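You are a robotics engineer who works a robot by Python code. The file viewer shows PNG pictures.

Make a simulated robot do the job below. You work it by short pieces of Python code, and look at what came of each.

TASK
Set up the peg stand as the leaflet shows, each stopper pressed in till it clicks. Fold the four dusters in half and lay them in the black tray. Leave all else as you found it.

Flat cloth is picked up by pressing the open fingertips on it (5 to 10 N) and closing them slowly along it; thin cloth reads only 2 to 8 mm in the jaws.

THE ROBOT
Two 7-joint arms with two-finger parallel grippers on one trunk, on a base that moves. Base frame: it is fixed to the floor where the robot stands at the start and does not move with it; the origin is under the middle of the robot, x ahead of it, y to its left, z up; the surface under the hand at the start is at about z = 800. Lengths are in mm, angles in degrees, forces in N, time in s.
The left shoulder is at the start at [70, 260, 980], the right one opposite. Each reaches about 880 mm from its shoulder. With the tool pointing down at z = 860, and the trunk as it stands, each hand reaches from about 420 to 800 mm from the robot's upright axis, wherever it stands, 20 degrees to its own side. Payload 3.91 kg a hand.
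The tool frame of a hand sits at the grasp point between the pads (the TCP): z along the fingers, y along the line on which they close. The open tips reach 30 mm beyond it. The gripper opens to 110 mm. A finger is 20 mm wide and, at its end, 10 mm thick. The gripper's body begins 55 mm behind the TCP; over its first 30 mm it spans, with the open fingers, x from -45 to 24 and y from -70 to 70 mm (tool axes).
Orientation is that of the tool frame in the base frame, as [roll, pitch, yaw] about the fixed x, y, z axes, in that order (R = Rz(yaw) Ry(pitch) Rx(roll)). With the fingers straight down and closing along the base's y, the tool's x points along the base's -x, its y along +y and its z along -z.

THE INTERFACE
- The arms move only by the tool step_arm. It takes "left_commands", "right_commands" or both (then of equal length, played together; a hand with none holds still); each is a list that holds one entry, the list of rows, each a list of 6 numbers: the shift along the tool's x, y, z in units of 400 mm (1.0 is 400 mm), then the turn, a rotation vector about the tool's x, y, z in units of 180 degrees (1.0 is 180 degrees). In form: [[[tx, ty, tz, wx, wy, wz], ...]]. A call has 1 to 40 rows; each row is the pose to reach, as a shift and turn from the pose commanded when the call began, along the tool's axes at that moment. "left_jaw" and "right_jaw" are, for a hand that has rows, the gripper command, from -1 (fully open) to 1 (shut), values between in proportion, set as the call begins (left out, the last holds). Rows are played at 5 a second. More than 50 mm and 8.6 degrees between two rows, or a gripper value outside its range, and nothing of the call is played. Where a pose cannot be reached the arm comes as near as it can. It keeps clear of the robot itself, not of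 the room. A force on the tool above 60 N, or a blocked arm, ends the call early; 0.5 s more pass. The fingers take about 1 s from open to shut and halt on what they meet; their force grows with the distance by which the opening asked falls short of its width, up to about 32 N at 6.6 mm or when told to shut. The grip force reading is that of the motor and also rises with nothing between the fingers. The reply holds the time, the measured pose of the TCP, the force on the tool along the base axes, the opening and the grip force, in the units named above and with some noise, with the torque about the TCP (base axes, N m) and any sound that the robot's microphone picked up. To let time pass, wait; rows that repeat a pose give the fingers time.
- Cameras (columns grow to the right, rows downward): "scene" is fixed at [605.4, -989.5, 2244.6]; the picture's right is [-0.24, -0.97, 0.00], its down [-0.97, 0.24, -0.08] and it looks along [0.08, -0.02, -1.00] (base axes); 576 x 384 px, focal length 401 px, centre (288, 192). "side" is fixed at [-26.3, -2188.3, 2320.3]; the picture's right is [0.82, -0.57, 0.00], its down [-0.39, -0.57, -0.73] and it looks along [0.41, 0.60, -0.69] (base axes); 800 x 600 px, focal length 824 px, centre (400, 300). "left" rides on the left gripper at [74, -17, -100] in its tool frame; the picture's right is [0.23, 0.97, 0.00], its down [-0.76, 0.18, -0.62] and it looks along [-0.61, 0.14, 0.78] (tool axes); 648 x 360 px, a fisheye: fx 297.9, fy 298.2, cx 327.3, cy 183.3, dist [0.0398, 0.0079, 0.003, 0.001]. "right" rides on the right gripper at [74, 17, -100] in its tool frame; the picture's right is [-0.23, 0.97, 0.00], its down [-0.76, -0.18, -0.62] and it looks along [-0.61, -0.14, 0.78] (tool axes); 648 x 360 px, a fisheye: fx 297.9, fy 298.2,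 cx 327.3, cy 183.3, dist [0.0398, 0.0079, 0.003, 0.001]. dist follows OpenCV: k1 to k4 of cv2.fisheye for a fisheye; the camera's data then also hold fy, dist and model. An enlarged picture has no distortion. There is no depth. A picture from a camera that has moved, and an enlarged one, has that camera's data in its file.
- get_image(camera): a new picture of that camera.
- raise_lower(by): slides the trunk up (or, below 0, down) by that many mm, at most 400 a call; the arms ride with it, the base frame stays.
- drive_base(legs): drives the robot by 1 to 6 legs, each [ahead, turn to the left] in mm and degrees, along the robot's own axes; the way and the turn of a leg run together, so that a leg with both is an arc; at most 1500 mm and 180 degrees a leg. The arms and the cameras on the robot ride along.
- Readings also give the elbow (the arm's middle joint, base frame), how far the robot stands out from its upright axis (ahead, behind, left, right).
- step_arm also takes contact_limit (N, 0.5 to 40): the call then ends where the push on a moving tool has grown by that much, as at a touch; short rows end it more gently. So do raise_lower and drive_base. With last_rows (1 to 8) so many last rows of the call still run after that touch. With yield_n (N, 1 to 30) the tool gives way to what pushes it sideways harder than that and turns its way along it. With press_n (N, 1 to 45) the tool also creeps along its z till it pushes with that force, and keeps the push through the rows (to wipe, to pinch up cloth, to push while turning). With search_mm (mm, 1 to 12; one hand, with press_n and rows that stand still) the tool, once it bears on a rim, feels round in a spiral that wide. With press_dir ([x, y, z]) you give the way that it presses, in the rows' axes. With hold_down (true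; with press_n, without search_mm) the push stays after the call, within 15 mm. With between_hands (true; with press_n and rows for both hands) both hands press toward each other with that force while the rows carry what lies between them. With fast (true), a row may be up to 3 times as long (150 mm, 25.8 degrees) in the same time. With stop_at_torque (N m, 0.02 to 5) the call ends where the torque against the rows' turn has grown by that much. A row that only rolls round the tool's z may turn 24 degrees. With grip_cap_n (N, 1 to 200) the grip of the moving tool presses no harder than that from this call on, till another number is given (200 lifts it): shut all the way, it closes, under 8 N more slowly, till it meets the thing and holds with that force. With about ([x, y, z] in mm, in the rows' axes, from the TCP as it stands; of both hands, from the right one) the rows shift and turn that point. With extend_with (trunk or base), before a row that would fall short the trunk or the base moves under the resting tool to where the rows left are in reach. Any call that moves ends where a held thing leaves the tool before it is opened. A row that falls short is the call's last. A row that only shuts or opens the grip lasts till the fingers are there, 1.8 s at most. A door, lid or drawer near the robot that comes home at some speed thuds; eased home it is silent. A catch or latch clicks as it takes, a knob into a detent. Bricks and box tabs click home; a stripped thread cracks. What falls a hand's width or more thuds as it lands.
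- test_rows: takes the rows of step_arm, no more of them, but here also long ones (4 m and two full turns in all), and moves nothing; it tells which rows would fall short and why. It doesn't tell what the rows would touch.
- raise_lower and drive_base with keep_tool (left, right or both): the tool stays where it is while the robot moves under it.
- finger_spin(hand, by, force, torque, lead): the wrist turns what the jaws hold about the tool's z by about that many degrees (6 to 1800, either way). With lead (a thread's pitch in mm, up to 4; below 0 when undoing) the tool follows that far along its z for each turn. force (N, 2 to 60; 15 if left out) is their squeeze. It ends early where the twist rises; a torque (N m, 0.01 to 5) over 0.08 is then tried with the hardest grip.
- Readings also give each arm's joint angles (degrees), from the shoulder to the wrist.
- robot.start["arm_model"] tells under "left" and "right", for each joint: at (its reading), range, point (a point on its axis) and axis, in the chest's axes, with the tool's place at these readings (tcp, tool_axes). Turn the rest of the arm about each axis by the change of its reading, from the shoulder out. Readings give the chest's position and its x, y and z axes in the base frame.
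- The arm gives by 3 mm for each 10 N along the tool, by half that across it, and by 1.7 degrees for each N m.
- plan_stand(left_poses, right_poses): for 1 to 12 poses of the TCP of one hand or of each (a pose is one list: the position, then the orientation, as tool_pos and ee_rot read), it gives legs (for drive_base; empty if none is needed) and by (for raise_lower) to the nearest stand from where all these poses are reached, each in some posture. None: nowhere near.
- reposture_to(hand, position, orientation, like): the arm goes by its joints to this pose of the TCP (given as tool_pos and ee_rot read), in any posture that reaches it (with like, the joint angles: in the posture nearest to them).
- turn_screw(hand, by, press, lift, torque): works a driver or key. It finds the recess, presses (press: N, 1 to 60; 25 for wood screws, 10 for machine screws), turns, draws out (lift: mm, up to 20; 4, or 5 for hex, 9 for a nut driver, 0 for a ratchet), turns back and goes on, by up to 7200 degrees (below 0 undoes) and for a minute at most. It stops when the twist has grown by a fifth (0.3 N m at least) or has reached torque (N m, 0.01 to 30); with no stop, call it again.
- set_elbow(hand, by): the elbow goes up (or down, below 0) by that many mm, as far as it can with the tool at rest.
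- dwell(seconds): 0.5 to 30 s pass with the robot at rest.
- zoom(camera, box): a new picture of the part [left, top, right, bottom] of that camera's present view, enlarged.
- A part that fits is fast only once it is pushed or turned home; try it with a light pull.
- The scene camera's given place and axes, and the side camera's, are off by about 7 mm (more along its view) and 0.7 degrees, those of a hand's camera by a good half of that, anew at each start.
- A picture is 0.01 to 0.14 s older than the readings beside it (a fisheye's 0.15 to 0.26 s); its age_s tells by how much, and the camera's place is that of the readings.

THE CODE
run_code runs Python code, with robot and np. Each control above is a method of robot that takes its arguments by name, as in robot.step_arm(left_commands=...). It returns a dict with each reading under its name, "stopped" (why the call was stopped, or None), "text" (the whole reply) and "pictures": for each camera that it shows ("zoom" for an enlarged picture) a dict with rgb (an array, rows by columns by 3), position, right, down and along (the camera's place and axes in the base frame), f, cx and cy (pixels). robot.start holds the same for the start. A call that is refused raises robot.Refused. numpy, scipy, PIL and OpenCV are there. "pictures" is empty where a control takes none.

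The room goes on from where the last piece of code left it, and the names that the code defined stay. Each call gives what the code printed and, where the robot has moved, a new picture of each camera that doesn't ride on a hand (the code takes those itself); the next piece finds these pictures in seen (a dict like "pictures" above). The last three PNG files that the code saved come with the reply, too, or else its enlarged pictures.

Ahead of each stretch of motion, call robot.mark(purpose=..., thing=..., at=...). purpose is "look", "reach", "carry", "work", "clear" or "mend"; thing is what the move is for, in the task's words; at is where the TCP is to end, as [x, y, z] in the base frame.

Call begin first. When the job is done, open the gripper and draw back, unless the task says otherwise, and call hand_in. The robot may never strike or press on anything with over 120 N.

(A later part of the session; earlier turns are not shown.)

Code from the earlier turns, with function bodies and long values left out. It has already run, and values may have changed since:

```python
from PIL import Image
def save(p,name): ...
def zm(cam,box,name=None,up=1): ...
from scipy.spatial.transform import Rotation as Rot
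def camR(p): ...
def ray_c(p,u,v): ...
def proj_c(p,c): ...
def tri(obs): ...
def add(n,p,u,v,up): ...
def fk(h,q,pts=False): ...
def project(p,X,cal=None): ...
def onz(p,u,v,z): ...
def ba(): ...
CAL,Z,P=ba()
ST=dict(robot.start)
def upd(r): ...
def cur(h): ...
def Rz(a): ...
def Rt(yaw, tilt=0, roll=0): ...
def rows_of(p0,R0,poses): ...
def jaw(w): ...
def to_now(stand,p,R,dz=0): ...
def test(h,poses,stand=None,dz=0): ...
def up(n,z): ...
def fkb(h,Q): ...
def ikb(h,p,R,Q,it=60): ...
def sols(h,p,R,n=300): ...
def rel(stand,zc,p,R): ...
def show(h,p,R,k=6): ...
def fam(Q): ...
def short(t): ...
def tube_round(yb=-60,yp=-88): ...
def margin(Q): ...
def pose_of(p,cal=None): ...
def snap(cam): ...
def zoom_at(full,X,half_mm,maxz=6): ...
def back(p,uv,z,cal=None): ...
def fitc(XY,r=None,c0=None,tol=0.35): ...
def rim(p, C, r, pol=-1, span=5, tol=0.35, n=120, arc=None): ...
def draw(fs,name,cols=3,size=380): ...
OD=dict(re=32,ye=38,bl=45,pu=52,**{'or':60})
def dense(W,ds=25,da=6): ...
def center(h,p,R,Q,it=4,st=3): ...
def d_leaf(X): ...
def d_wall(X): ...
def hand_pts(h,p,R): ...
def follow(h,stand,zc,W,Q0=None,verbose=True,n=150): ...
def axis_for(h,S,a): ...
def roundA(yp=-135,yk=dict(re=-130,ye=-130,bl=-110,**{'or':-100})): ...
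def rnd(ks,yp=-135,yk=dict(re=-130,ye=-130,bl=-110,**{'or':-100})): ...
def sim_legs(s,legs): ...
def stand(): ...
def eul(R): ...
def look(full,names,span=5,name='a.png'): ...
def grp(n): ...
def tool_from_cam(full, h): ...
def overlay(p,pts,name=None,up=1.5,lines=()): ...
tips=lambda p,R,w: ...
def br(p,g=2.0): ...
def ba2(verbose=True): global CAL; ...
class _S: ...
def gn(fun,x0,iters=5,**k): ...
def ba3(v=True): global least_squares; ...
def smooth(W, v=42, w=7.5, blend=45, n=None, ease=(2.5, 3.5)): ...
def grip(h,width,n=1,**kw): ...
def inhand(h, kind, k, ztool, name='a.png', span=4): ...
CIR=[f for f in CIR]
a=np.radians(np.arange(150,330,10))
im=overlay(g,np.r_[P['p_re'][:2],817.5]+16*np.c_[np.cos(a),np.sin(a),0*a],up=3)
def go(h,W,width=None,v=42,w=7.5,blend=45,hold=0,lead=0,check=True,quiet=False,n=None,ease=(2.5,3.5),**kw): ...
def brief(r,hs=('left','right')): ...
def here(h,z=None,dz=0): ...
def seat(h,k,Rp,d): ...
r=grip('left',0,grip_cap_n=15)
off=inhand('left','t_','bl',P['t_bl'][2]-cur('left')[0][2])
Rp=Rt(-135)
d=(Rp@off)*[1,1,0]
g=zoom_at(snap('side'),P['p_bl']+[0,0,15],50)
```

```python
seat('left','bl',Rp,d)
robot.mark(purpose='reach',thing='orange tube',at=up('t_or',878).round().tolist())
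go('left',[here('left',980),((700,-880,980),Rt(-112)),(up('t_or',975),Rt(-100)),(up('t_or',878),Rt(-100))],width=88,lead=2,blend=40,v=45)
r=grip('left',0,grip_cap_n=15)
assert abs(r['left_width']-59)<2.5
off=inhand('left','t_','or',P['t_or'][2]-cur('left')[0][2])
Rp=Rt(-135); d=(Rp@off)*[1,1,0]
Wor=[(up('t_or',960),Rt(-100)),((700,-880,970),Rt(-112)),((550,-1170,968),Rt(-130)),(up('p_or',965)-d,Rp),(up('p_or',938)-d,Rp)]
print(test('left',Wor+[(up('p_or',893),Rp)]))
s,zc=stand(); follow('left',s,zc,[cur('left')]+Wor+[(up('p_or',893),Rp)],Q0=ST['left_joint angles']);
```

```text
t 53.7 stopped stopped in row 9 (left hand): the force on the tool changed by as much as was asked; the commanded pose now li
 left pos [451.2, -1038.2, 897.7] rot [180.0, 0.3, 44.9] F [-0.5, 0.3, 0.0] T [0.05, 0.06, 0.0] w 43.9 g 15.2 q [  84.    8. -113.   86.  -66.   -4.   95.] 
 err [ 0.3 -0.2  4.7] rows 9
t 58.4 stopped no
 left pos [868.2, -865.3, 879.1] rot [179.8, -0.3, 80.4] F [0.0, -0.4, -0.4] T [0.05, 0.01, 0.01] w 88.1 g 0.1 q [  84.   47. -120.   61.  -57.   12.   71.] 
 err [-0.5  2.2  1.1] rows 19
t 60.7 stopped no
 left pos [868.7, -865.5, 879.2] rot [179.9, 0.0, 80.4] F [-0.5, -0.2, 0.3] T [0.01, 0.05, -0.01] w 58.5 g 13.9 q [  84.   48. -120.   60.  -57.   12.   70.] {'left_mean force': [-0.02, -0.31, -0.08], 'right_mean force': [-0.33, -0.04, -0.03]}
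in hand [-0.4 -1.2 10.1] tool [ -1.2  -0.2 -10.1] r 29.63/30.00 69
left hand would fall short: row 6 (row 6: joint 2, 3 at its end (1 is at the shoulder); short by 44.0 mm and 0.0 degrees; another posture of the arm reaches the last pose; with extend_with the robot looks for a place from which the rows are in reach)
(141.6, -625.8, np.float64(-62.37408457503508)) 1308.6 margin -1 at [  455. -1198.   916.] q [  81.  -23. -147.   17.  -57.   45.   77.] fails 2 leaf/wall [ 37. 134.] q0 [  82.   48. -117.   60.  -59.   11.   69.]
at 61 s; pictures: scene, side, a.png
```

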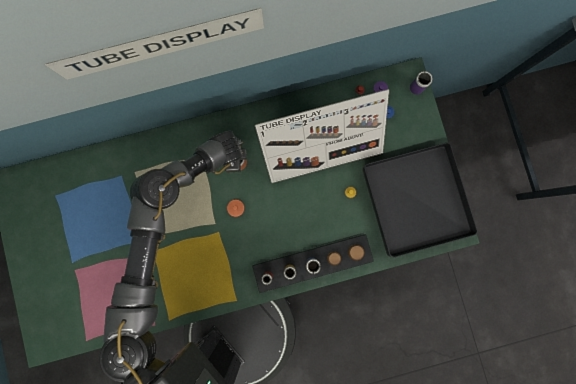

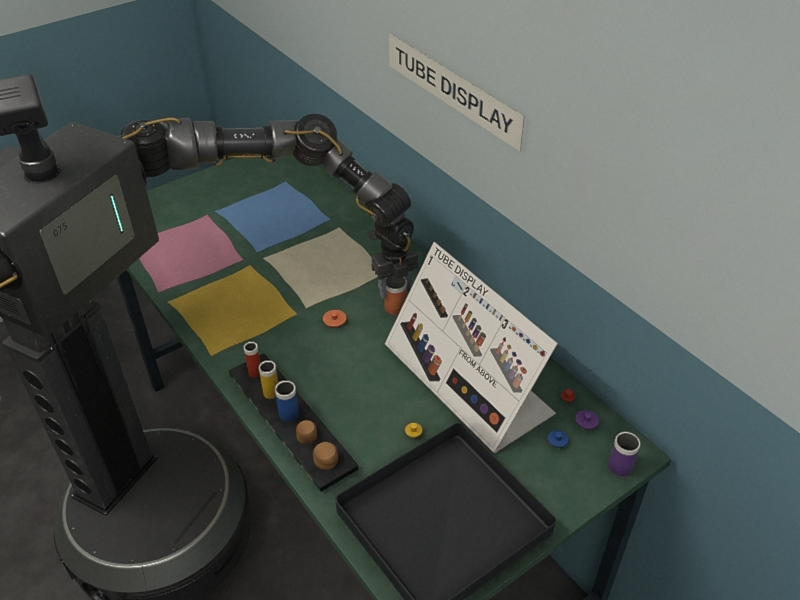

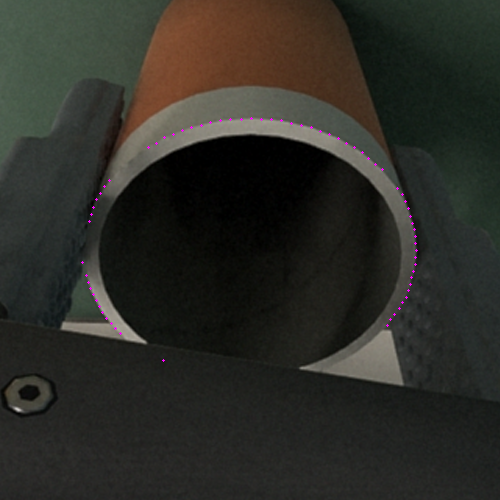

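```python
EST={}
def meas(h): return np.array(ST[h+'_tool_pos'],float), Rot.from_euler('xyz',ST[h+'_ee_rot'],degrees=True).as_matrix()
def cur(h):
    p,R=meas(h); return (p,EST[h]) if h in EST else (p,R)
def blendR(Ra,Rb,t): return Rot.from_rotvec(t*Rot.from_matrix(Rb@Ra.T).as_rotvec()).as_matrix()@Ra
def track(h,Rcmd,r):
    Rm=meas(h)[1]; big=np.degrees(Rot.from_matrix(Rm@Rcmd.T).magnitude())>2.5
    loaded=np.linalg.norm(r[h+'_wrist_force'])>2 or r['stopped']
    EST[h]=Rm if big else blendR(Rcmd,Rm,0.1 if loaded else 0.45)
_go=go
def go(h,W,**k):
    r=_go(h,W,**k); track(h,W[-1][1],r); return r
_grip=grip
def grip(h,width,n=1,**kw):
    R=cur(h)[1]; r=_grip(h,width,n,**kw); track(h,R,r); return r
def drive(legs,**kw):
    a0=stand()[0][2]; r=upd(robot.drive_base(legs=[[float(a),float(b)] for a,b in legs],**kw)); da=stand()[0][2]-a0
    for h in list(EST): EST[h]=blendR(Rz(da)@EST[h],meas(h)[1],0.4)
    brief(r); print(' base',r['robot x, y, heading'],r['chest position']); return r
robot.mark(purpose='carry',thing='orange tube',at=up('p_or',898).round().tolist())
go('left',[(up('t_or',960),Rt(-100)),((700,-880,972),Rt(-112)),((520,-1100,972),Rt(-133))],v=45,blend=70)
drive([[90,0]])
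go('left',[(up('p_or',968)-d,Rp),(up('p_or',939)-d,Rp)],v=30)
L3=snap('left'); Image.fromarray(L3['rgb']).resize((1296,720),Image.LANCZOS).save('b.png')
g=zoom_at(snap('side'),P['p_or']+[0,0,15],50); Image.fromarray(br(g,1.5)).save('c.png')
```

```text
t 64.1 stopped no
 left pos [519.5, -1099.9, 970.9] rot [-179.9, -0.1, 46.8] F [0.0, -0.2, -0.6] T [0.02, 0.01, 0.0] w 58.5 g 14.6 q [  93.    8. -114.   71.  -69.   10.   83.] 
 err [-0.5  0.1 -1.1] rows 14
t 65.9 stopped no
 left pos [562.0, -1178.5, 971.1] rot [-179.8, -0.1, 46.9] F [0.1, 0.0, -0.8] T [0.01, 0.02, -0.01] w 58.5 g 14.3 q [  93.    8. -114.   71.  -69.   10.   83.]
 right pos [-82.5, -1280.6, 1389.3] rot [-180.0, -0.1, 117.7] F [0.0, -0.1, 0.5] T [0.03, -0.01, 0.0] w 110.2 g 0.0 q [ -6. 146.   8.  96. -79.  55. 109.] 
 base [183.0, -703.6, -62.2] [183.0, -705.2, 1309.8]
t 68.4 stopped no
 left pos [455.6, -1196.8, 939.4] rot [-180.0, -0.1, 44.8] F [-0.1, -0.3, -0.4] T [0.04, 0.0, 0.0] w 58.5 g 14.1 q [  88.   -5. -112.   64.  -69.    7.   88.] 
 err [-0.1  0.6  0.4] rows 7
at 68 s; pictures: scene, side, b.png, c.png
```

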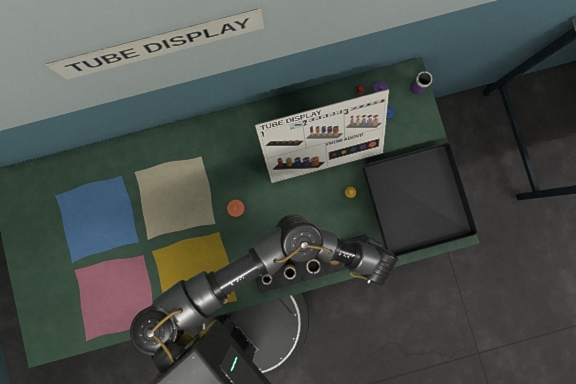

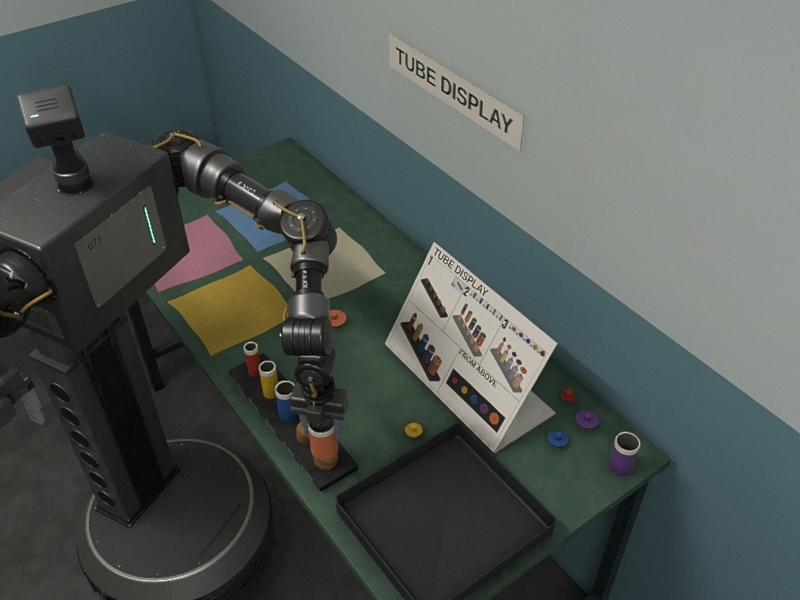

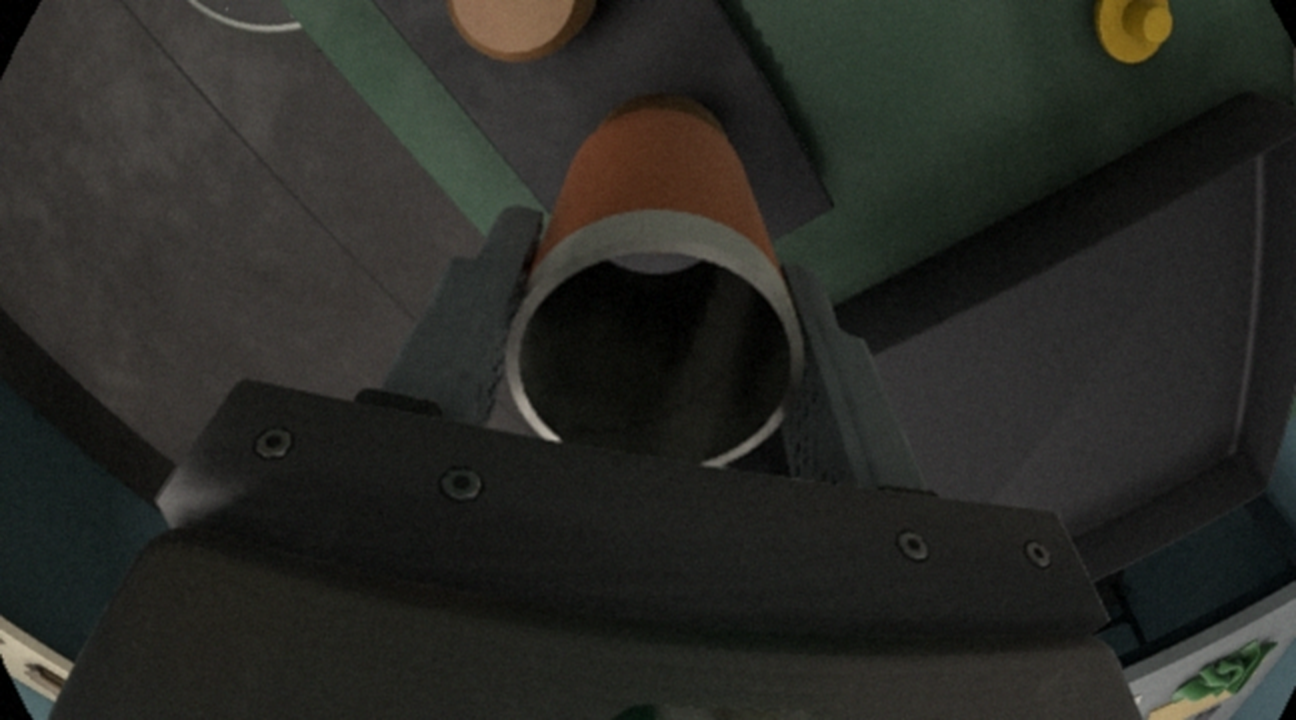

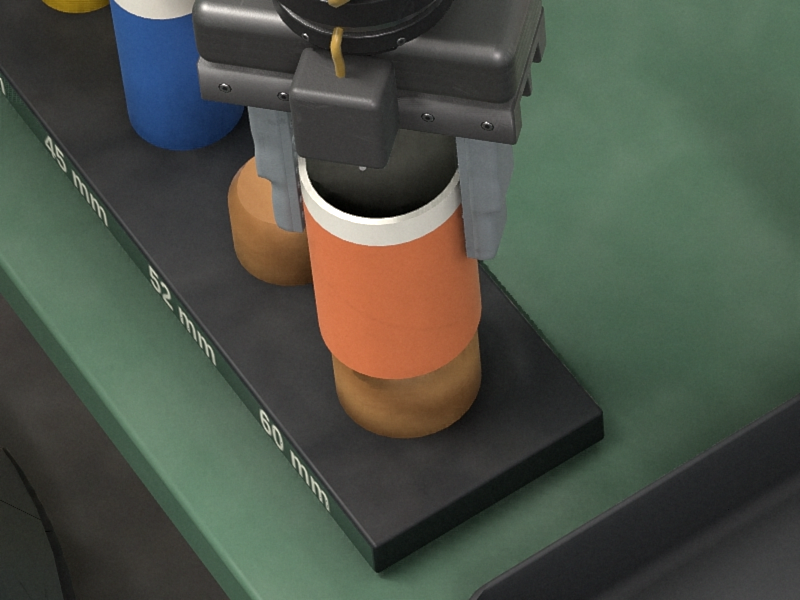

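```python
fs=look(L3,['f_ye','k_ye','p_pu'],span=3)
f=rim(g,np.r_[P['p_or'][:2],861.0],30,0,3,0.3,arc=(170,300),n=60); print('tube foot',f['C'],f['r'],f['n'],P['p_or'])
def tipcorner(R):
    # offset (base axes) from the TCP to the lowest edge of the fingertips
    c=[R@np.array([s*10,0,30.]) for s in(-1,1)]
    return (c[0]+c[1])/2 if abs(c[0][2]-c[1][2])<1 else min(c,key=lambda v:v[2])
def stop_round(k,phi,th,phi2):
    R=Rt(phi+180,-th); R2=Rt(phi2+180,-th); a=up('k_'+k,812)-tipcorner(R); b=up('p_'+k,912)-tipcorner(R2)
    return [(np.array([900,-1520,930]),R),(a+[-10,-15,45],R),(a,R),(a+[-10,-15,45],R),(np.array([900,-1520,930]),R),(np.array([700,-1480,960]),R),(b+[0,0,35],R2),(b,R2)]
for S,a in [((380,-1480),45),((400,-1490),50)]:
  B=axis_for('right',S,a); print(B,'leg',np.hypot(B[0]-400,B[1]+1576))
  for phi,th in [(45,25),(60,25),(45,35),(60,35),(75,35),(60,45)]:
    print(phi,th,end=' '); follow('right',B,1240,stop_round('re',phi,th,80),n=60)
```

```text
f_ye [  665.9 -1237.6   811. ] d [ 1.  -1.1] r 19.46/19.42 101
k_ye [  666.  -1237.5   825.6] d [ 1.3 -0.9] r 7.78/7.50 107
p_pu [  453.4 -1118.8   851.4] d [ 0.9 -0.6] r 18.78/18.84 103
tube foot [  453.4 -1199.2   861. ] 29.141538806657532 57 [  454.7 -1198.1   851.4]
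(147, -1346, 45) leg 341.91958118832565
45 25 (147, -1346, 45) 1240 margin -1 at [  691. -1458.   961.] q [-12. 118. -39. 144. -11. -31. -64.] fails 29 leaf/wall [-2.  6.] q0 [  9.  98. -37.  98. -37.   1. -83.]
60 25 (147, -1346, 45) 1240 margin -1 at [  672. -1414.   962.] q [-27. 124. -28. 144.  -1. -27. -75.] fails 27 leaf/wall [19.  9.] q0 [ -1.  99. -30.  94. -34.  11. -97.]
45 35 (147, -1346, 45) 1240 margin -1 at [  690. -1457.   961.] q [ 12. 111. -64. 144.  -1. -34. -82.] fails 28 leaf/wall [13. 25.] q0 [ 46.  99. -76. 102. -25.  -2. -87.]
60 35 (147, -1346, 45) 1240 margin -1 at [  671. -1412.   962.] q [ -6. 110. -45. 144.  -0. -28. -90.] fails 26 leaf/wall [33. 18.] q0 [  49.   98.  -78.   95.  -27.   11. -102.]
75 35 (147, -1346, 45) 1240 margin -1 at [  651. -1366.   963.] q [-26. 112. -23. 144.  -2. -25. -93.] fails 24 leaf/wall [40.  5.] q0 [  34.   96.  -63.   88.  -31.   24. -117.]
60 45 (147, -1346, 45) 1240 margin -1 at [  670. -1412.   962.] q [  45.  104.  -94.  144.    3.  -27. -105.] fails 12 leaf/wall [40. 26.] q0 [  51.  100.  -89.   96.   -8.   14. -101.]
(156, -1376, 50) leg 315.49326458737596
45 25 (156, -1376, 50) 1240 margin -1 at [  700. -1480.   960.] q [ -7. 120. -55. 144.  -0. -30. -69.] fails 30 leaf/wall [-2.  6.] q0 [ 52. 100. -76. 103. -40.  -3. -82.]
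60 25 (156, -1376, 50) 1240 margin -1 at [  691. -1458.   961.] q [ -5. 119. -52. 144.  -4. -24. -81.] fails 29 leaf/wall [18.  9.] q0 [ 34. 101. -64.  99. -34.   8. -96.]
45 35 (156, -1376, 50) 1240 margin -1 at [  700. -1480.   960.] q [ 32. 113. -87. 144.   0. -33. -85.] fails 29 leaf/wall [13. 25.] q0 [ 61. 104. -92. 106. -24.  -5. -85.]
60 35 (156, -1376, 50) 1240 margin -1 at [  690. -1457.   961.] q [ 26. 113. -80. 144.   0. -25. -95.] fails 28 leaf/wall [33. 18.] q0 [  60.  103.  -91.  101.  -24.    8. -100.]
75 35 (156, -1376, 50) 1240 margin -1 at [  671. -1412.   962.] q [   7.  110.  -59.  144.   -2.  -21. -100.] fails 26 leaf/wall [48.  5.] q0 [  48.  101.  -81.   94.  -25.   22. -113.]
60 45 (156, -1376, 50) 1240 margin -1 at [  680. -1435.   961.] q [  66.  112. -114.  144.    0.  -25. -107.] fails 13 leaf/wall [40. 26.] q0 [ 37. 105. -86. 101.   5.  11. -96.]
at 68 s; pictures: a.png
```

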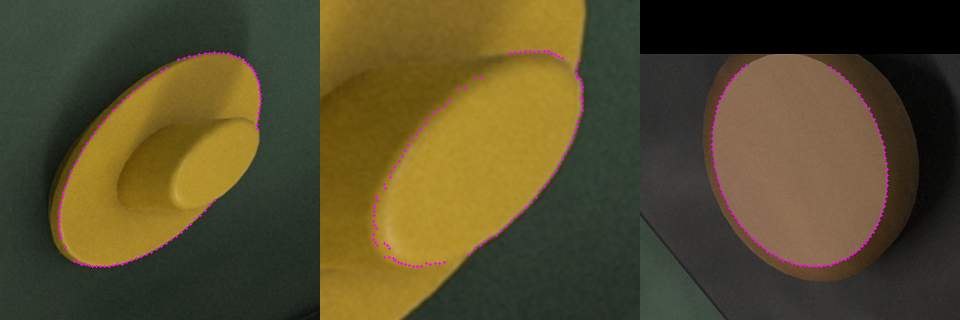

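```python
CIR+=[f for f in fs if f['name']!='k_ye']
d=d-np.array([0.9,-0.6,0])
r=go('left',[(up('p_or',926)-d,Rp),(up('p_or',894)-d,Rp)],v=6,ease=(1,2),contact_limit=6)
print(test('left',[here('left',980),(up('k_or',930),Rt(-120)),(up('k_or',842),Rt(-120))]))
s,zc=stand(); follow('left',s,zc,[cur('left'),here('left',980),((600,-1050,970),Rt(-130)),(up('k_or',900),Rt(-120)),(up('k_or',842),Rt(-120))],Q0=ST['left_joint angles']);
```

```text
t 71.0 stopped stopped in row 9 (left hand): the force on the tool changed by as much as was asked; the commanded pose now li
 left pos [456.1, -1197.6, 899.1] rot [-179.8, -0.1, 44.8] F [-1.6, 0.4, 0.1] T [0.05, 0.1, 0.0] w 58.5 g 14.5 q [  84.   -6. -116.   60.  -65.    7.   86.] 
 err [-0.5  0.4  5.1] rows 9
every row is in reach
(182.3, -704.2, np.float64(-62.29456613474865)) 1309.4 margin 16 at [  456. -1198.   899.] q [  86.   -7. -119.   61.  -63.   10.   89.] fails 0 leaf/wall [ 99. 166.] q0 [  86.   -7. -119.   61.  -63.   10.   89.]
at 71 s; pictures: scene, side
```

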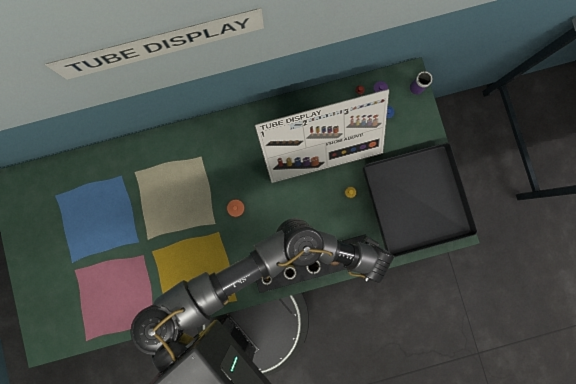

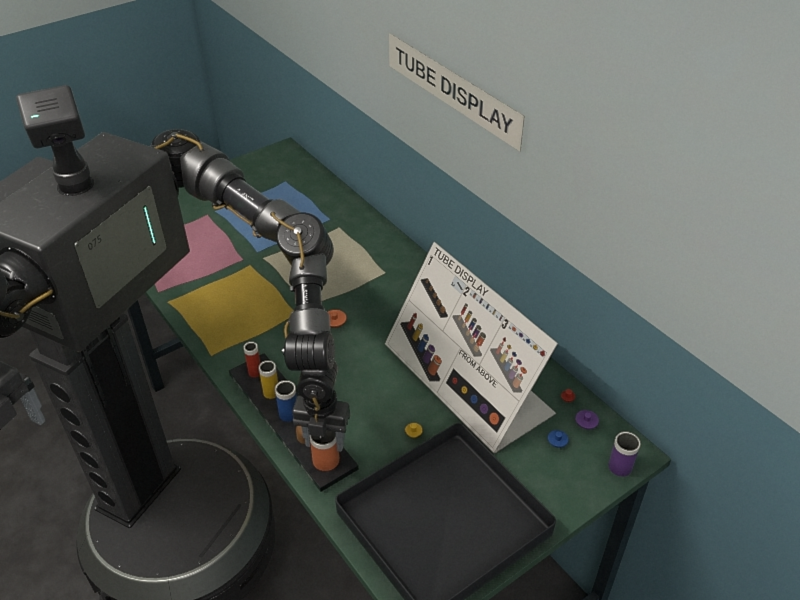

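```python
def stop_round(k,phi,th,phi2):
    R=Rt(phi+180,-th); R2=Rt(phi2+180,-th); a=up('k_'+k,812)-tipcorner(R); b=up('p_'+k,912)-tipcorner(R2)
    return [(np.array([900,-1490,930]),R),(a+[-10,-15,45],R),(a,R),(a+[-10,-15,45],R),(np.array([900,-1480,940]),R),(np.array([770,-1380,970]),Rt(phi+170,-th*0.6)),(np.array([660,-1180,980]),Rt(phi2+175,-th*.6)),(b+[0,0,35],R2),(b,R2)]
def tube_pu():
    R=Rt(200);R2=Rt(271.5)
    return [(up('t_pu',960),R),(up('t_pu',878),R),(up('t_pu',960),R),(np.array([800,-1500,970]),Rt(215)),(np.array([600,-1200,990]),Rt(255)),(up('p_pu',1000),R2),(up('p_pu',895),R2)]
for S,a in [((380,-1480),45),((380,-1490),58),((360,-1500),65)]:
  B=axis_for('right',S,a); print(B,'leg',np.hypot(B[0]-400,B[1]+1576))
  for zc in (1260,1310):
    print(' tube',end=' '); follow('right',B,zc,tube_pu(),n=60)
    for k,phi,th in [('re',55,33),('pu',50,20),('bl',60,22)]:
      print(' ',k,end=' '); follow('right',B,zc,stop_round(k,phi,th,70),n=60)
```

```text
(147, -1346, 45) leg 341.91958118832565
 tube (147, -1346, 45) 1260 margin 3 at [  800. -1500.   970.] q [ 121.   85. -129.  109.  -81.   -0.  -56.] fails 0 leaf/wall [58.  6.] q0 [  99.   64. -129.   40.  -72.   26.  -86.]
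  re (147, -1346, 45) 1260 margin 7 at [  737. -1320.   973.] q [ 77.  70. -81. 130. -77. -21. -40.] fails 0 leaf/wall [19. 20.] q0 [ 23.  95. -53.  97. -27.   3. -94.]
  pu (147, -1346, 45) 1260 margin 7 at [  452. -1119.   979.] q [ 110.   -2. -121.  137.  -59.  -26.   17.] fails 0 leaf/wall [20. 13.] q0 [ 82.  88. -98.  93. -53.  -1. -90.]
  bl (147, -1346, 45) 1260 margin 17 at [  770. -1380.   970.] q [ 109.   76. -120.  123.  -67.  -11.  -51.] fails 0 leaf/wall [ 21. 113.] q0 [  72.   88.  -90.   91.  -51.    4. -101.]
 tube (147, -1346, 45) 1310 margin 12 at [  800. -1500.   970.] q [ 103.   84. -121.  107.  -72.   -4.  -58.] fails 0 leaf/wall [58.  6.] q0 [  89.   62. -125.   37.  -66.   28.  -84.]
  re (147, -1346, 45) 1310 margin 14 at [ 443. -886.  978.] q [  85.   -9. -104.   85.  -62.  -34.  -25.] fails 0 leaf/wall [19. 20.] q0 [ -23.   77.    8.   91.  -42.   -3. -109.]
  pu (147, -1346, 45) 1310 margin 12 at [  452. -1119.   979.] q [ 100.   -2. -123.  132.  -62.  -33.   14.] fails 0 leaf/wall [20. 13.] q0 [ 71.  85. -97.  90. -44.  -2. -91.]
  bl (147, -1346, 45) 1310 margin 20 at [  450. -1040.   979.] q [  98.   -3. -119.  117.  -61.  -27.    2.] fails 0 leaf/wall [ 21. 113.] q0 [  43.   85.  -67.   88.  -45.    3. -104.]
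(122, -1412, 58) leg 322.7692674341843
 tube (122, -1412, 58) 1260 margin -1 at [  579. -1188.   991.] q [124. -23. 147. 126.  40.   4. -18.] fails 12 leaf/wall [58.  6.] q0 [107.  55. 124.  52.  54.  36.  13.]
  re (122, -1412, 58) 1260 margin 1 at [  737. -1320.   973.] q [ 45.  79. -45. 129. -83. -21. -39.] fails 0 leaf/wall [19. 20.] q0 [-24. 113. -52.  98.  21.   3. -71.]
  pu (122, -1412, 58) 1260 margin 1 at [  759. -1360.   971.] q [ 56.  83. -59. 123. -83. -14. -37.] fails 0 leaf/wall [20. 13.] q0 [  97.  100. -112.   93.  -55.   -2.  -89.]
  bl (122, -1412, 58) 1260 margin 1 at [  748. -1340.   972.] q [ 55.  81. -56. 124. -83. -14. -46.] fails 0 leaf/wall [ 21. 113.] q0 [  97.  100. -113.   91.  -52.    3. -101.]
 tube (122, -1412, 58) 1310 margin 5 at [  720. -1380.   978.] q [ 80.  80. -93. 121. -79.  -8. -43.] fails 0 leaf/wall [58.  6.] q0 [  88.   75. -123.   37.  -66.   27.  -84.]
  re (122, -1412, 58) 1310 margin 7 at [  693. -1240.   977.] q [ 63.  66. -73. 124. -77. -29. -39.] fails 0 leaf/wall [19. 20.] q0 [ -39.   61.   41.   89.  -56.  -10. -116.]
  pu (122, -1412, 58) 1310 margin 2 at [  715. -1280.   975.] q [ 63.  69. -72. 120. -82. -21. -37.] fails 0 leaf/wall [20. 13.] q0 [ 57.  95. -91.  91. -36.   1. -85.]
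  bl (122, -1412, 58) 1310 margin 2 at [  715. -1280.   975.] q [ 57.  70. -63. 121. -82. -22. -44.] fails 0 leaf/wall [ 21. 113.] q0 [  73.   96. -107.   89.  -35.    5.  -97.]
(95, -1454, 65) leg 328.49505323520475
 tube (95, -1454, 65) 1260 margin -1 at [  965. -1566.   961.] q [  98.   83. -117.   37.  -80.   15.  -92.] fails 10 leaf/wall [58.  6.] q0 [  92.   73. -136.   21.  -72.   41.  -91.]
  re (95, -1454, 65) 1260 margin 1 at [  715. -1280.   975.] q [ 48.  79. -47. 124. -83. -21. -40.] fails 0 leaf/wall [19. 20.] q0 [ 108.  113. -119.   92.  -45.   -1. -102.]
  pu (95, -1454, 65) 1260 margin 1 at [  748. -1340.   972.] q [ 39.  85. -41. 118. -83. -13. -40.] fails 0 leaf/wall [20. 13.] q0 [  87.  103. -106.   89.  -52.    1.  -89.]
  bl (95, -1454, 65) 1260 margin 1 at [  737. -1320.   973.] q [ 43.  83. -43. 119. -83. -14. -47.] fails 0 leaf/wall [ 21. 113.] q0 [  94.  104. -110.   87.  -52.    5. -101.]
 tube (95, -1454, 65) 1310 margin 1 at [  693. -1340.   981.] q [ 70.  79. -80. 119. -83.  -8. -43.] fails 0 leaf/wall [58.  6.] q0 [  80.   73. -130.   23.  -62.   43.  -83.]
  re (95, -1454, 65) 1310 margin 10 at [  682. -1220.   978.] q [ 63.  69. -72. 119. -74. -27. -43.] fails 0 leaf/wall [14. 20.] q0 [ -41.   58.   49.   84.  -59.  -10. -118.]
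  pu (95, -1454, 65) 1310 margin 6 at [  704. -1260.   976.] q [ 65.  72. -73. 115. -78. -19. -41.] fails 0 leaf/wall [20. 13.] q0 [ 113.  103. -133.   84.  -49.   -2.  -93.]
  bl (95, -1454, 65) 1310 margin 4 at [  693. -1240.   977.] q [ 62.  70. -68. 115. -80. -20. -45.] fails 0 leaf/wall [ 21. 113.] q0 [  90.  100. -121.   84.  -37.    7.  -99.]
at 71 s; pictures: none, as the robot has not moved
```

```python
def relpose(x,y,z,yaw,tilt=0):
    s,zc=stand(); return np.array([s[0],s[1],0])+Rz(s[2])@np.array([x,y,z]),Rt(s[2]+yaw,tilt)
park=relpose(430,400,1050,-90)
robot.mark(purpose='clear',thing='orange tube',at=park[0].round().tolist())
go('left',[here('left',1000),park],width=88,lead=2,blend=50,v=45)
s0=stand()[0]; B=(150,-1340,42)
az=np.degrees(np.arctan2(B[1]-s0[1],B[0]-s0[0])); legs=[[0,round(az-s0[2],1)],[round(np.hypot(B[0]-s0[0],B[1]-s0[1])),0],[0,round(B[2]-az,1)]]; print(legs)
robot.mark(purpose='reach',thing='purple tube',at=up('t_pu',878).round().tolist())
drive(legs)
```

```text
t 75.2 stopped no
 left pos [737.4, -899.6, 1049.5] rot [179.9, 0.1, 28.0] F [0.1, -0.2, -0.1] T [0.03, 0.03, -0.01] w 88.4 g 0.2 q [ 111.   59. -119.  120.  -75.    4.   59.] 
 err [ 1.  -0.7 -0.5] rows 16
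[[0, np.float64(-30.6)], [636, 0], [0, np.float64(134.9)]]
t 85.9 stopped no
 left pos [219.1, -751.4, 1049.7] rot [-180.0, 0.1, 130.2] F [0.3, 0.0, -0.3] T [-0.02, 0.04, 0.0] w 88.4 g 0.1 q [ 111.   59. -119.  120.  -75.    4.   59.]
 right pos [762.8, -1473.5, 1389.9] rot [180.0, 0.0, -140.2] F [0.2, -0.2, -0.2] T [0.03, 0.02, -0.01] w 110.2 g 0.0 q [ -6. 147.   8.  96. -79.  55. 109.] 
 base [144.3, -1333.5, 39.9] [144.9, -1334.5, 1309.6]
at 86 s; pictures: scene, side
```

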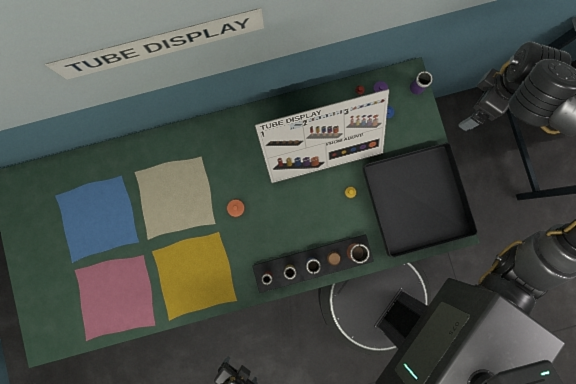

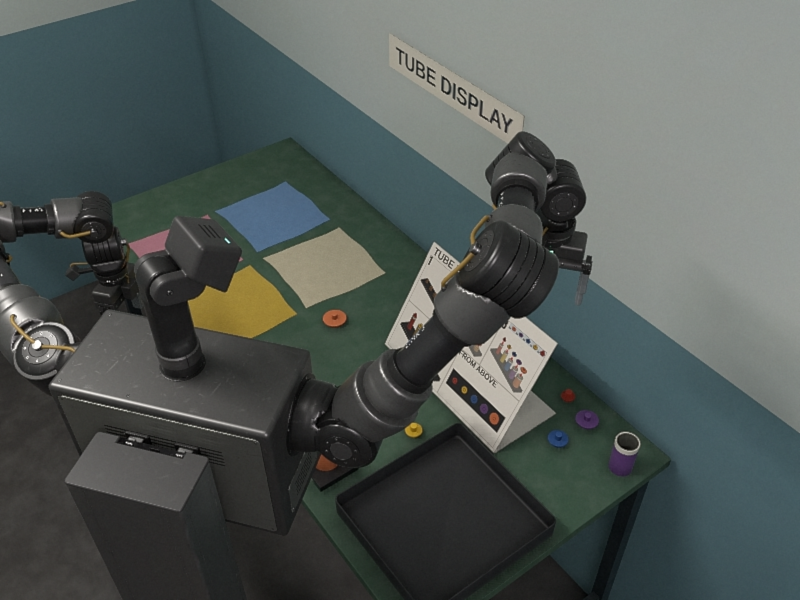

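```python
SC=snap('scene')
for k in OD: P['m_'+k]=np.r_[P['p_'+k][:2],908.3]
fs=look(SC,['m_re','m_ye','m_bl','m_or','p_pu'],span=2.5)
R2=snap('right'); Image.fromarray(R2['rgb']).resize((1296,720),Image.LANCZOS).save('b.png')
s,zc=stand()
def tube_pu(y0=245):
    R=Rt(y0);R2=Rt(271.5)
    return [(up('t_pu',965),R),(up('t_pu',878),R),(up('t_pu',945),R),(np.array([800,-1470,980]),Rt(y0+5)),(np.array([620,-1150,975]),Rt(265)),(up('p_pu',965),R2),(up('p_pu',895),R2)]
H,M,D=follow('right',s,zc,tube_pu(),n=80)
def jpath(h,q0,q1):
    Q=np.linspace(q0,q1,25); X,T,Ps,_=fkb(h,Q); s,zc=stand(); o=np.array([s[0],s[1],zc]); Mz=Rz(s[2]); cl=[]
    for x,t,ps in zip(X,T,Ps):
        hp=np.r_[hand_pts(h,Mz@x+o,Mz@t),[Mz@(x+t@[0,y,30])+o for y in(-60,60)]]; S=ps[3:]@Mz.T+o
        cl.append([min(d_leaf(hp).min(),(d_leaf(S)-60).min()),min(d_wall(hp).min(),(d_wall(S)-60).min()),hp[:,2].min()])
    print('joint path leaf/wall/zmin',np.min(cl,0).round(), (X@Mz.T+o)[::6].round().tolist())
jpath('right',ST['right_joint angles'],H[0])
print(test('right',[(np.array([900,-1560,1150]),Rt(150))]+tube_pu()))
```

```text
m_re [ 445.7 -878.6  908.3] d [-0.3 -0.2] r 16.16/16.00 120
m_ye [ 447.7 -958.1  908.3] d [-0.5  0.3] r 19.14/19.00 120
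m_bl [  450.2 -1038.9   908.3] d [-0.1 -0.6] r 22.69/22.50 120
m_or [  454.6 -1198.5   908.3] d [-0.1 -0.4] r 30.15/30.00 120
p_pu [  452.5 -1118.2   851.4] d [0. 0.] r 18.82/18.84 120
(144.9, -1334.5, np.float64(39.84371789961516)) 1309.6 margin 6 at [  986. -1574.   878.] q [  72.   45. -141.   17.  -43.   51. -113.] fails 0 leaf/wall [30. 34.] q0 [  87.   51. -132.   26.  -64.   38. -130.]
joint path leaf/wall/zmin [136.  34. 853.] [[763.0, -1473.0, 1390.0], [822.0, -1684.0, 1280.0], [829.0, -1732.0, 1054.0], [857.0, -1657.0, 909.0], [986.0, -1574.0, 965.0]]
right hand would fall short: row 2, 3, 4, 5, 6, 7, 8 (row 2: joint 1, 7 at its end (1 is at the shoulder); short by 60.0 mm and 76.0 degrees; another posture of the arm reaches the last pose; with extend_with the robot looks for a place from which the rows are in reach)
at 86 s; pictures: scene, side, a.png, b.png
```

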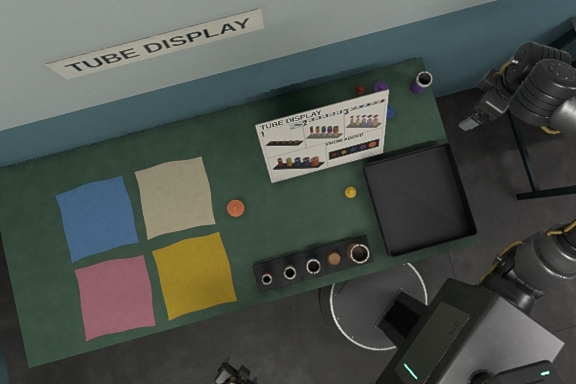

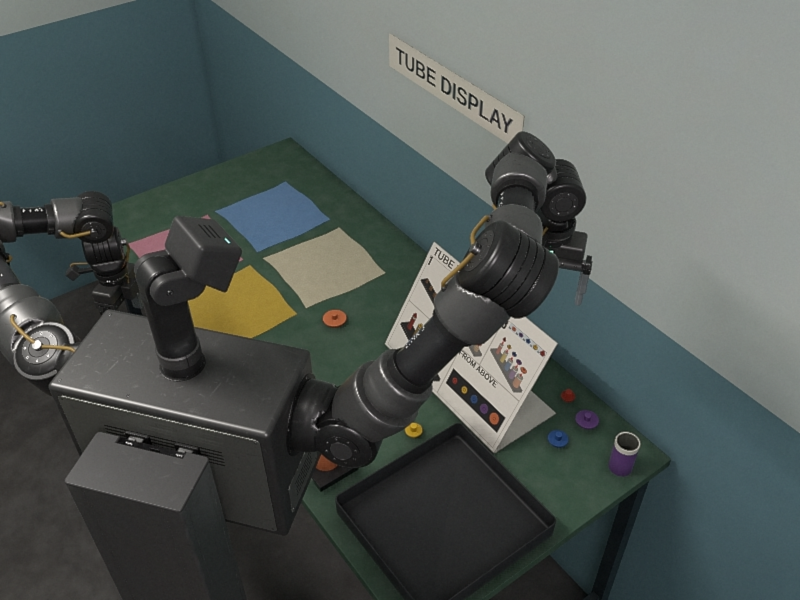

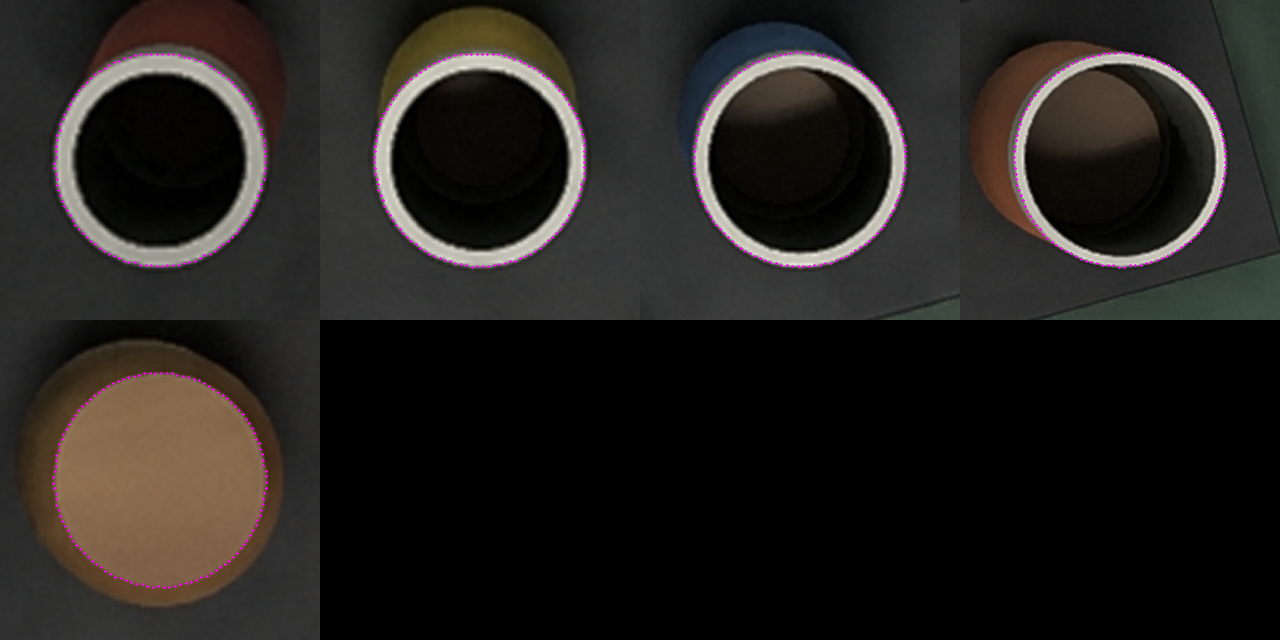

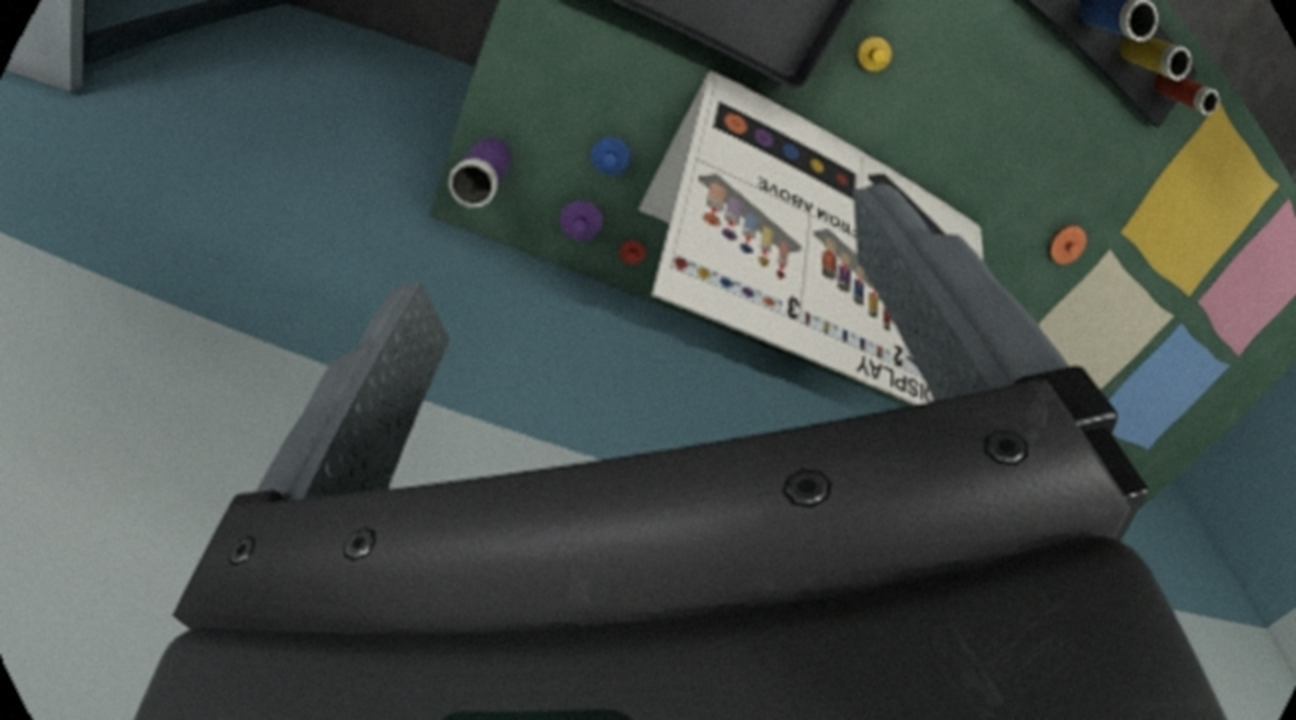

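```python
CIR+=[f for f in fs if f['name'][0]=='m']
f2=look(R2,['t_pu','f_bl','f_pu','f_re','f_ye','f_or','m_ye','m_bl'],span=5)
def tube_pu(y0,y1,th=0):
    R=Rt(y0,th);R2=Rt(y1,th)
    return [(up('t_pu',965),R),(up('t_pu',878),R),(up('t_pu',945),R),(np.array([800,-1470,980]),R),(np.array([620,-1150,975]),R2),(up('p_pu',965),R2),(up('p_pu',895),R2)]
for y0,y1 in[(100,91.5),(120,91.5),(130,120)]:
    for mid in ([860,-1560,1200],[760,-1540,1100]):
        print(y0,y1,mid,short(test('right',[(np.array(mid),Rt(80))]+tube_pu(y0,y1))))
s,zc=stand()
follow('right',s,zc,[cur('right'),(np.array([800,-1540,1150]),Rt(80))]+tube_pu(110,91.5),Q0=ST['right_joint angles']);
```

```text
t_pu [  987.2 -1573.7   889.3] d [1.3 0.8] r 26.14/26.00 116
f_bl [  920.5 -1442.9   811. ] d [1.3 0.7] r 22.97/22.92 120
f_pu [ 1013.6 -1440.4   811. ] d [1.5 0.8] r 26.56/26.42 120
f_re [ 1025.6 -1363.7   811. ] d [1.2 0.6] r 16.70/16.42 113
f_ye [  665.9 -1236.1   811. ] d [1.  0.4] r 19.45/19.42 120
f_or [ 707.8 -820.4  811. ] d [ 1. -0.] r 30.42/30.42 111
m_ye [ 448.7 -957.6  908.3] d [0.6 0.8] r 19.41/19.00 105
m_bl [  451.  -1038.4   908.3] d [ 0.7 -0.2] r 22.60/22.50 120
100 91.5 [860, -1560, 1200] FS: row 2, 3, 4, 5, 6, 7, 8 (row 2: joint 1 at its end (1 is at the shoulder); short by 32.0 mm and 2.0 degrees; another posture of the arm reaches the last pose; with extend_with the robot looks for a pla
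100 91.5 [760, -1540, 1100] FS: row 2, 3, 4, 5, 6, 7, 8 (row 2: joint 1 at its end (1 is at the shoulder); short by 31.0 mm and 2.0 degrees; another posture of the arm reaches the last pose; with extend_with the robot looks for a pla
120 91.5 [860, -1560, 1200] FS: row 2, 3, 4, 5, 6, 7, 8 (row 2: joint 1 at its end (1 is at the shoulder); short by 32.0 mm and 5.0 degrees; another posture of the arm reaches the last pose; with extend_with the robot looks for a pla
120 91.5 [760, -1540, 1100] FS: row 2, 3, 4, 5, 6, 7, 8 (row 2: joint 1 at its end (1 is at the shoulder); short by 31.0 mm and 5.0 degrees; another posture of the arm reaches the last pose; with extend_with the robot looks for a pla
130 120 [860, -1560, 1200] FS: row 2, 3, 4, 5, 6, 7, 8 (row 2: joint 1 at its end (1 is at the shoulder); short by 32.0 mm and 6.0 degrees; another posture of the arm reaches the last pose; with extend_with the robot looks for a pla
130 120 [760, -1540, 1100] FS: row 2, 3, 4, 5, 6, 7, 8 (row 2: joint 1 at its end (1 is at the shoulder); short by 31.0 mm and 6.0 degrees; another posture of the arm reaches the last pose; with extend_with the robot looks for a pla
(144.9, -1334.5, np.float64(39.84371789961516)) 1309.6 margin -1 at [  969. -1571.   982.] q [-66. 133. -13.  64.  -6.  42.  60.] fails 28 leaf/wall [41. 37.] q0 [ -5. 147.   7.  96. -78.  56. 109.]
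at 86 s; pictures: scene, side, a.png
```

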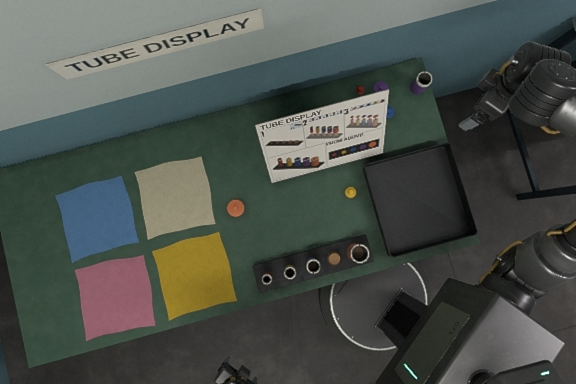

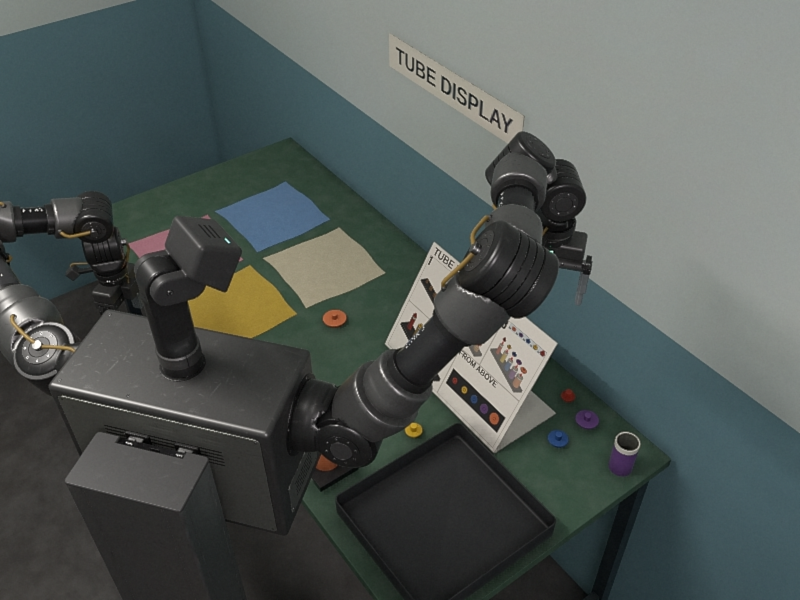

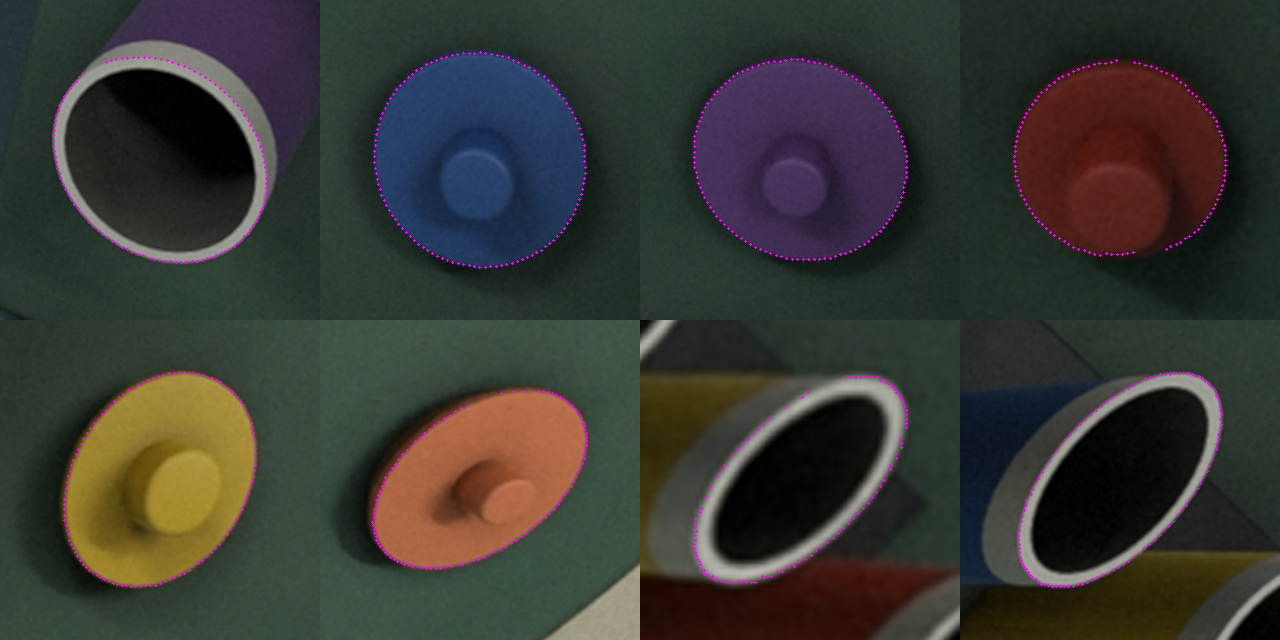

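```python
CIR+=[f for f in f2 if f['name']!='m_ye']; ba3()
def tube_pu(y0=245):
    R=Rt(y0);R2=Rt(271.5)
    return [(up('t_pu',965),R),(up('t_pu',884),R),(up('t_pu',945),R),(np.array([800,-1470,980]),Rt(y0+5)),(np.array([620,-1150,975]),Rt(265)),(up('p_pu',965),R2),(up('p_pu',900),R2)]
s,zc=stand()
for tg in ([975,-1574,1030],[960,-1574,1080]):
    H,M,D=follow('right',s,zc,[(np.array(tg),Rt(245))]+tube_pu(),n=80); jpath('right',ST['right_joint angles'],H[0])
for n in ['t_pu','p_pu','k_re','k_pu','k_bl','k_ye','k_or','m_re','m_ye','m_bl','m_or']: print(n,P[n])
```

```text
rms 0.46 {'scene': [0.13, 7.85, -7.92, 0.44, -0.03, -0.17], 'side': [2.85, -2.58, 4.0, 0.14, -0.03, 0.32], 'left': [-0.01, 2.87, 1.42, 0.33, -0.22, -0.17], 'right': [6.13, 1.76, 3.28, -0.13, 0.19, -0.1]} e [-0.3  0.1  0.1]
{'board': 817.6, 'flange': 811.2, 'knob': 825.9, 'mouth': 909.5, 'peg': 851.6, 'table': 800.3, 'tube': 889.5}
shots {1: [0.1, -0.0, 0.0], 2: [-0.4, 0.6, -0.2], 4: [0.2, -0.3, -0.1]}
(144.9, -1334.5, np.float64(39.84371789961516)) 1309.6 margin 7 at [  986. -1574.   884.] q [  73.   45. -140.   17.  -45.   50. -115.] fails 0 leaf/wall [29. 34.] q0 [ 101.   57. -132.   40.  -73.   28. -130.]
joint path leaf/wall/zmin [136.  45. 907.] [[763.0, -1473.0, 1390.0], [809.0, -1685.0, 1293.0], [821.0, -1719.0, 1083.0], [860.0, -1633.0, 960.0], [975.0, -1574.0, 1030.0]]
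(144.9, -1334.5, np.float64(39.84371789961516)) 1309.6 margin 6 at [  960 -1574  1080] q [ 113.   60. -136.   50.  -78.   25. -128.] fails 0 leaf/wall [29. 34.] q0 [ 113.   60. -136.   50.  -78.   25. -128.]
joint path leaf/wall/zmin [138.  60. 942.] [[763.0, -1473.0, 1390.0], [797.0, -1687.0, 1296.0], [809.0, -1708.0, 1096.0], [854.0, -1614.0, 993.0], [960.0, -1574.0, 1080.0]]
t_pu [  986.4 -1573.5   889.5]
p_pu [  452.9 -1118.1   851.6]
k_re [ 1024.6 -1363.5   825.9]
k_pu [ 1012.2 -1440.4   825.9]
k_bl [  919.5 -1442.7   825.9]
k_ye [  665.1 -1236.2   825.9]
k_or [ 706.6 -820.4  825.9]
m_re [ 445.9 -878.9  909.5]
m_ye [ 448.1 -958.2  909.5]
m_bl [  450.6 -1038.9   909.5]
m_or [  455.2 -1198.4   909.5]
at 86 s; pictures: none, as the robot has not moved
```

```python
tg=np.array([972.,-1574,1045]); H,M,D=follow('right',s,zc,[(tg,Rt(245))]+tube_pu(),n=80)
r=upd(robot.reposture_to(hand='right',position=tg.tolist(),orientation=eul(Rt(245)),like=[float(x) for x in H[0]])); brief(r,['right'])
EST['right']=blendR(Rt(245),meas('right')[1],0.4)
print(test('right',tube_pu()))
R3=snap('right'); f3=look(R3,['t_pu','f_bl'],span=3); Image.fromarray(R3['rgb']).resize((1296,720),Image.LANCZOS).save('b.png')
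```

```text
(144.9, -1334.5, np.float64(39.84371789961516)) 1309.6 margin 7 at [  986. -1574.   884.] q [  73.   45. -140.   17.  -45.   50. -115.] fails 0 leaf/wall [29. 34.] q0 [ 105.   58. -133.   42.  -74.   27. -130.]
t 91.7 stopped no
 right pos [971.6, -1573.6, 1044.5] rot [180.0, -0.1, 65.1] F [-0.1, -0.4, -0.3] T [0.05, 0.0, -0.01] w 110.2 g 0.0 q [ 105.   58. -132.   42.  -75.   27. -130.] 
every row is in reach
t_pu [  985.1 -1575.3   889.5] d [-1.4 -1.8] r 25.99/26.00 120
f_bl [  918.2 -1444.8   811.2] d [-1.5 -2. ] r 22.71/22.92 84
at 92 s; pictures: scene, side, a.png, b.png
```

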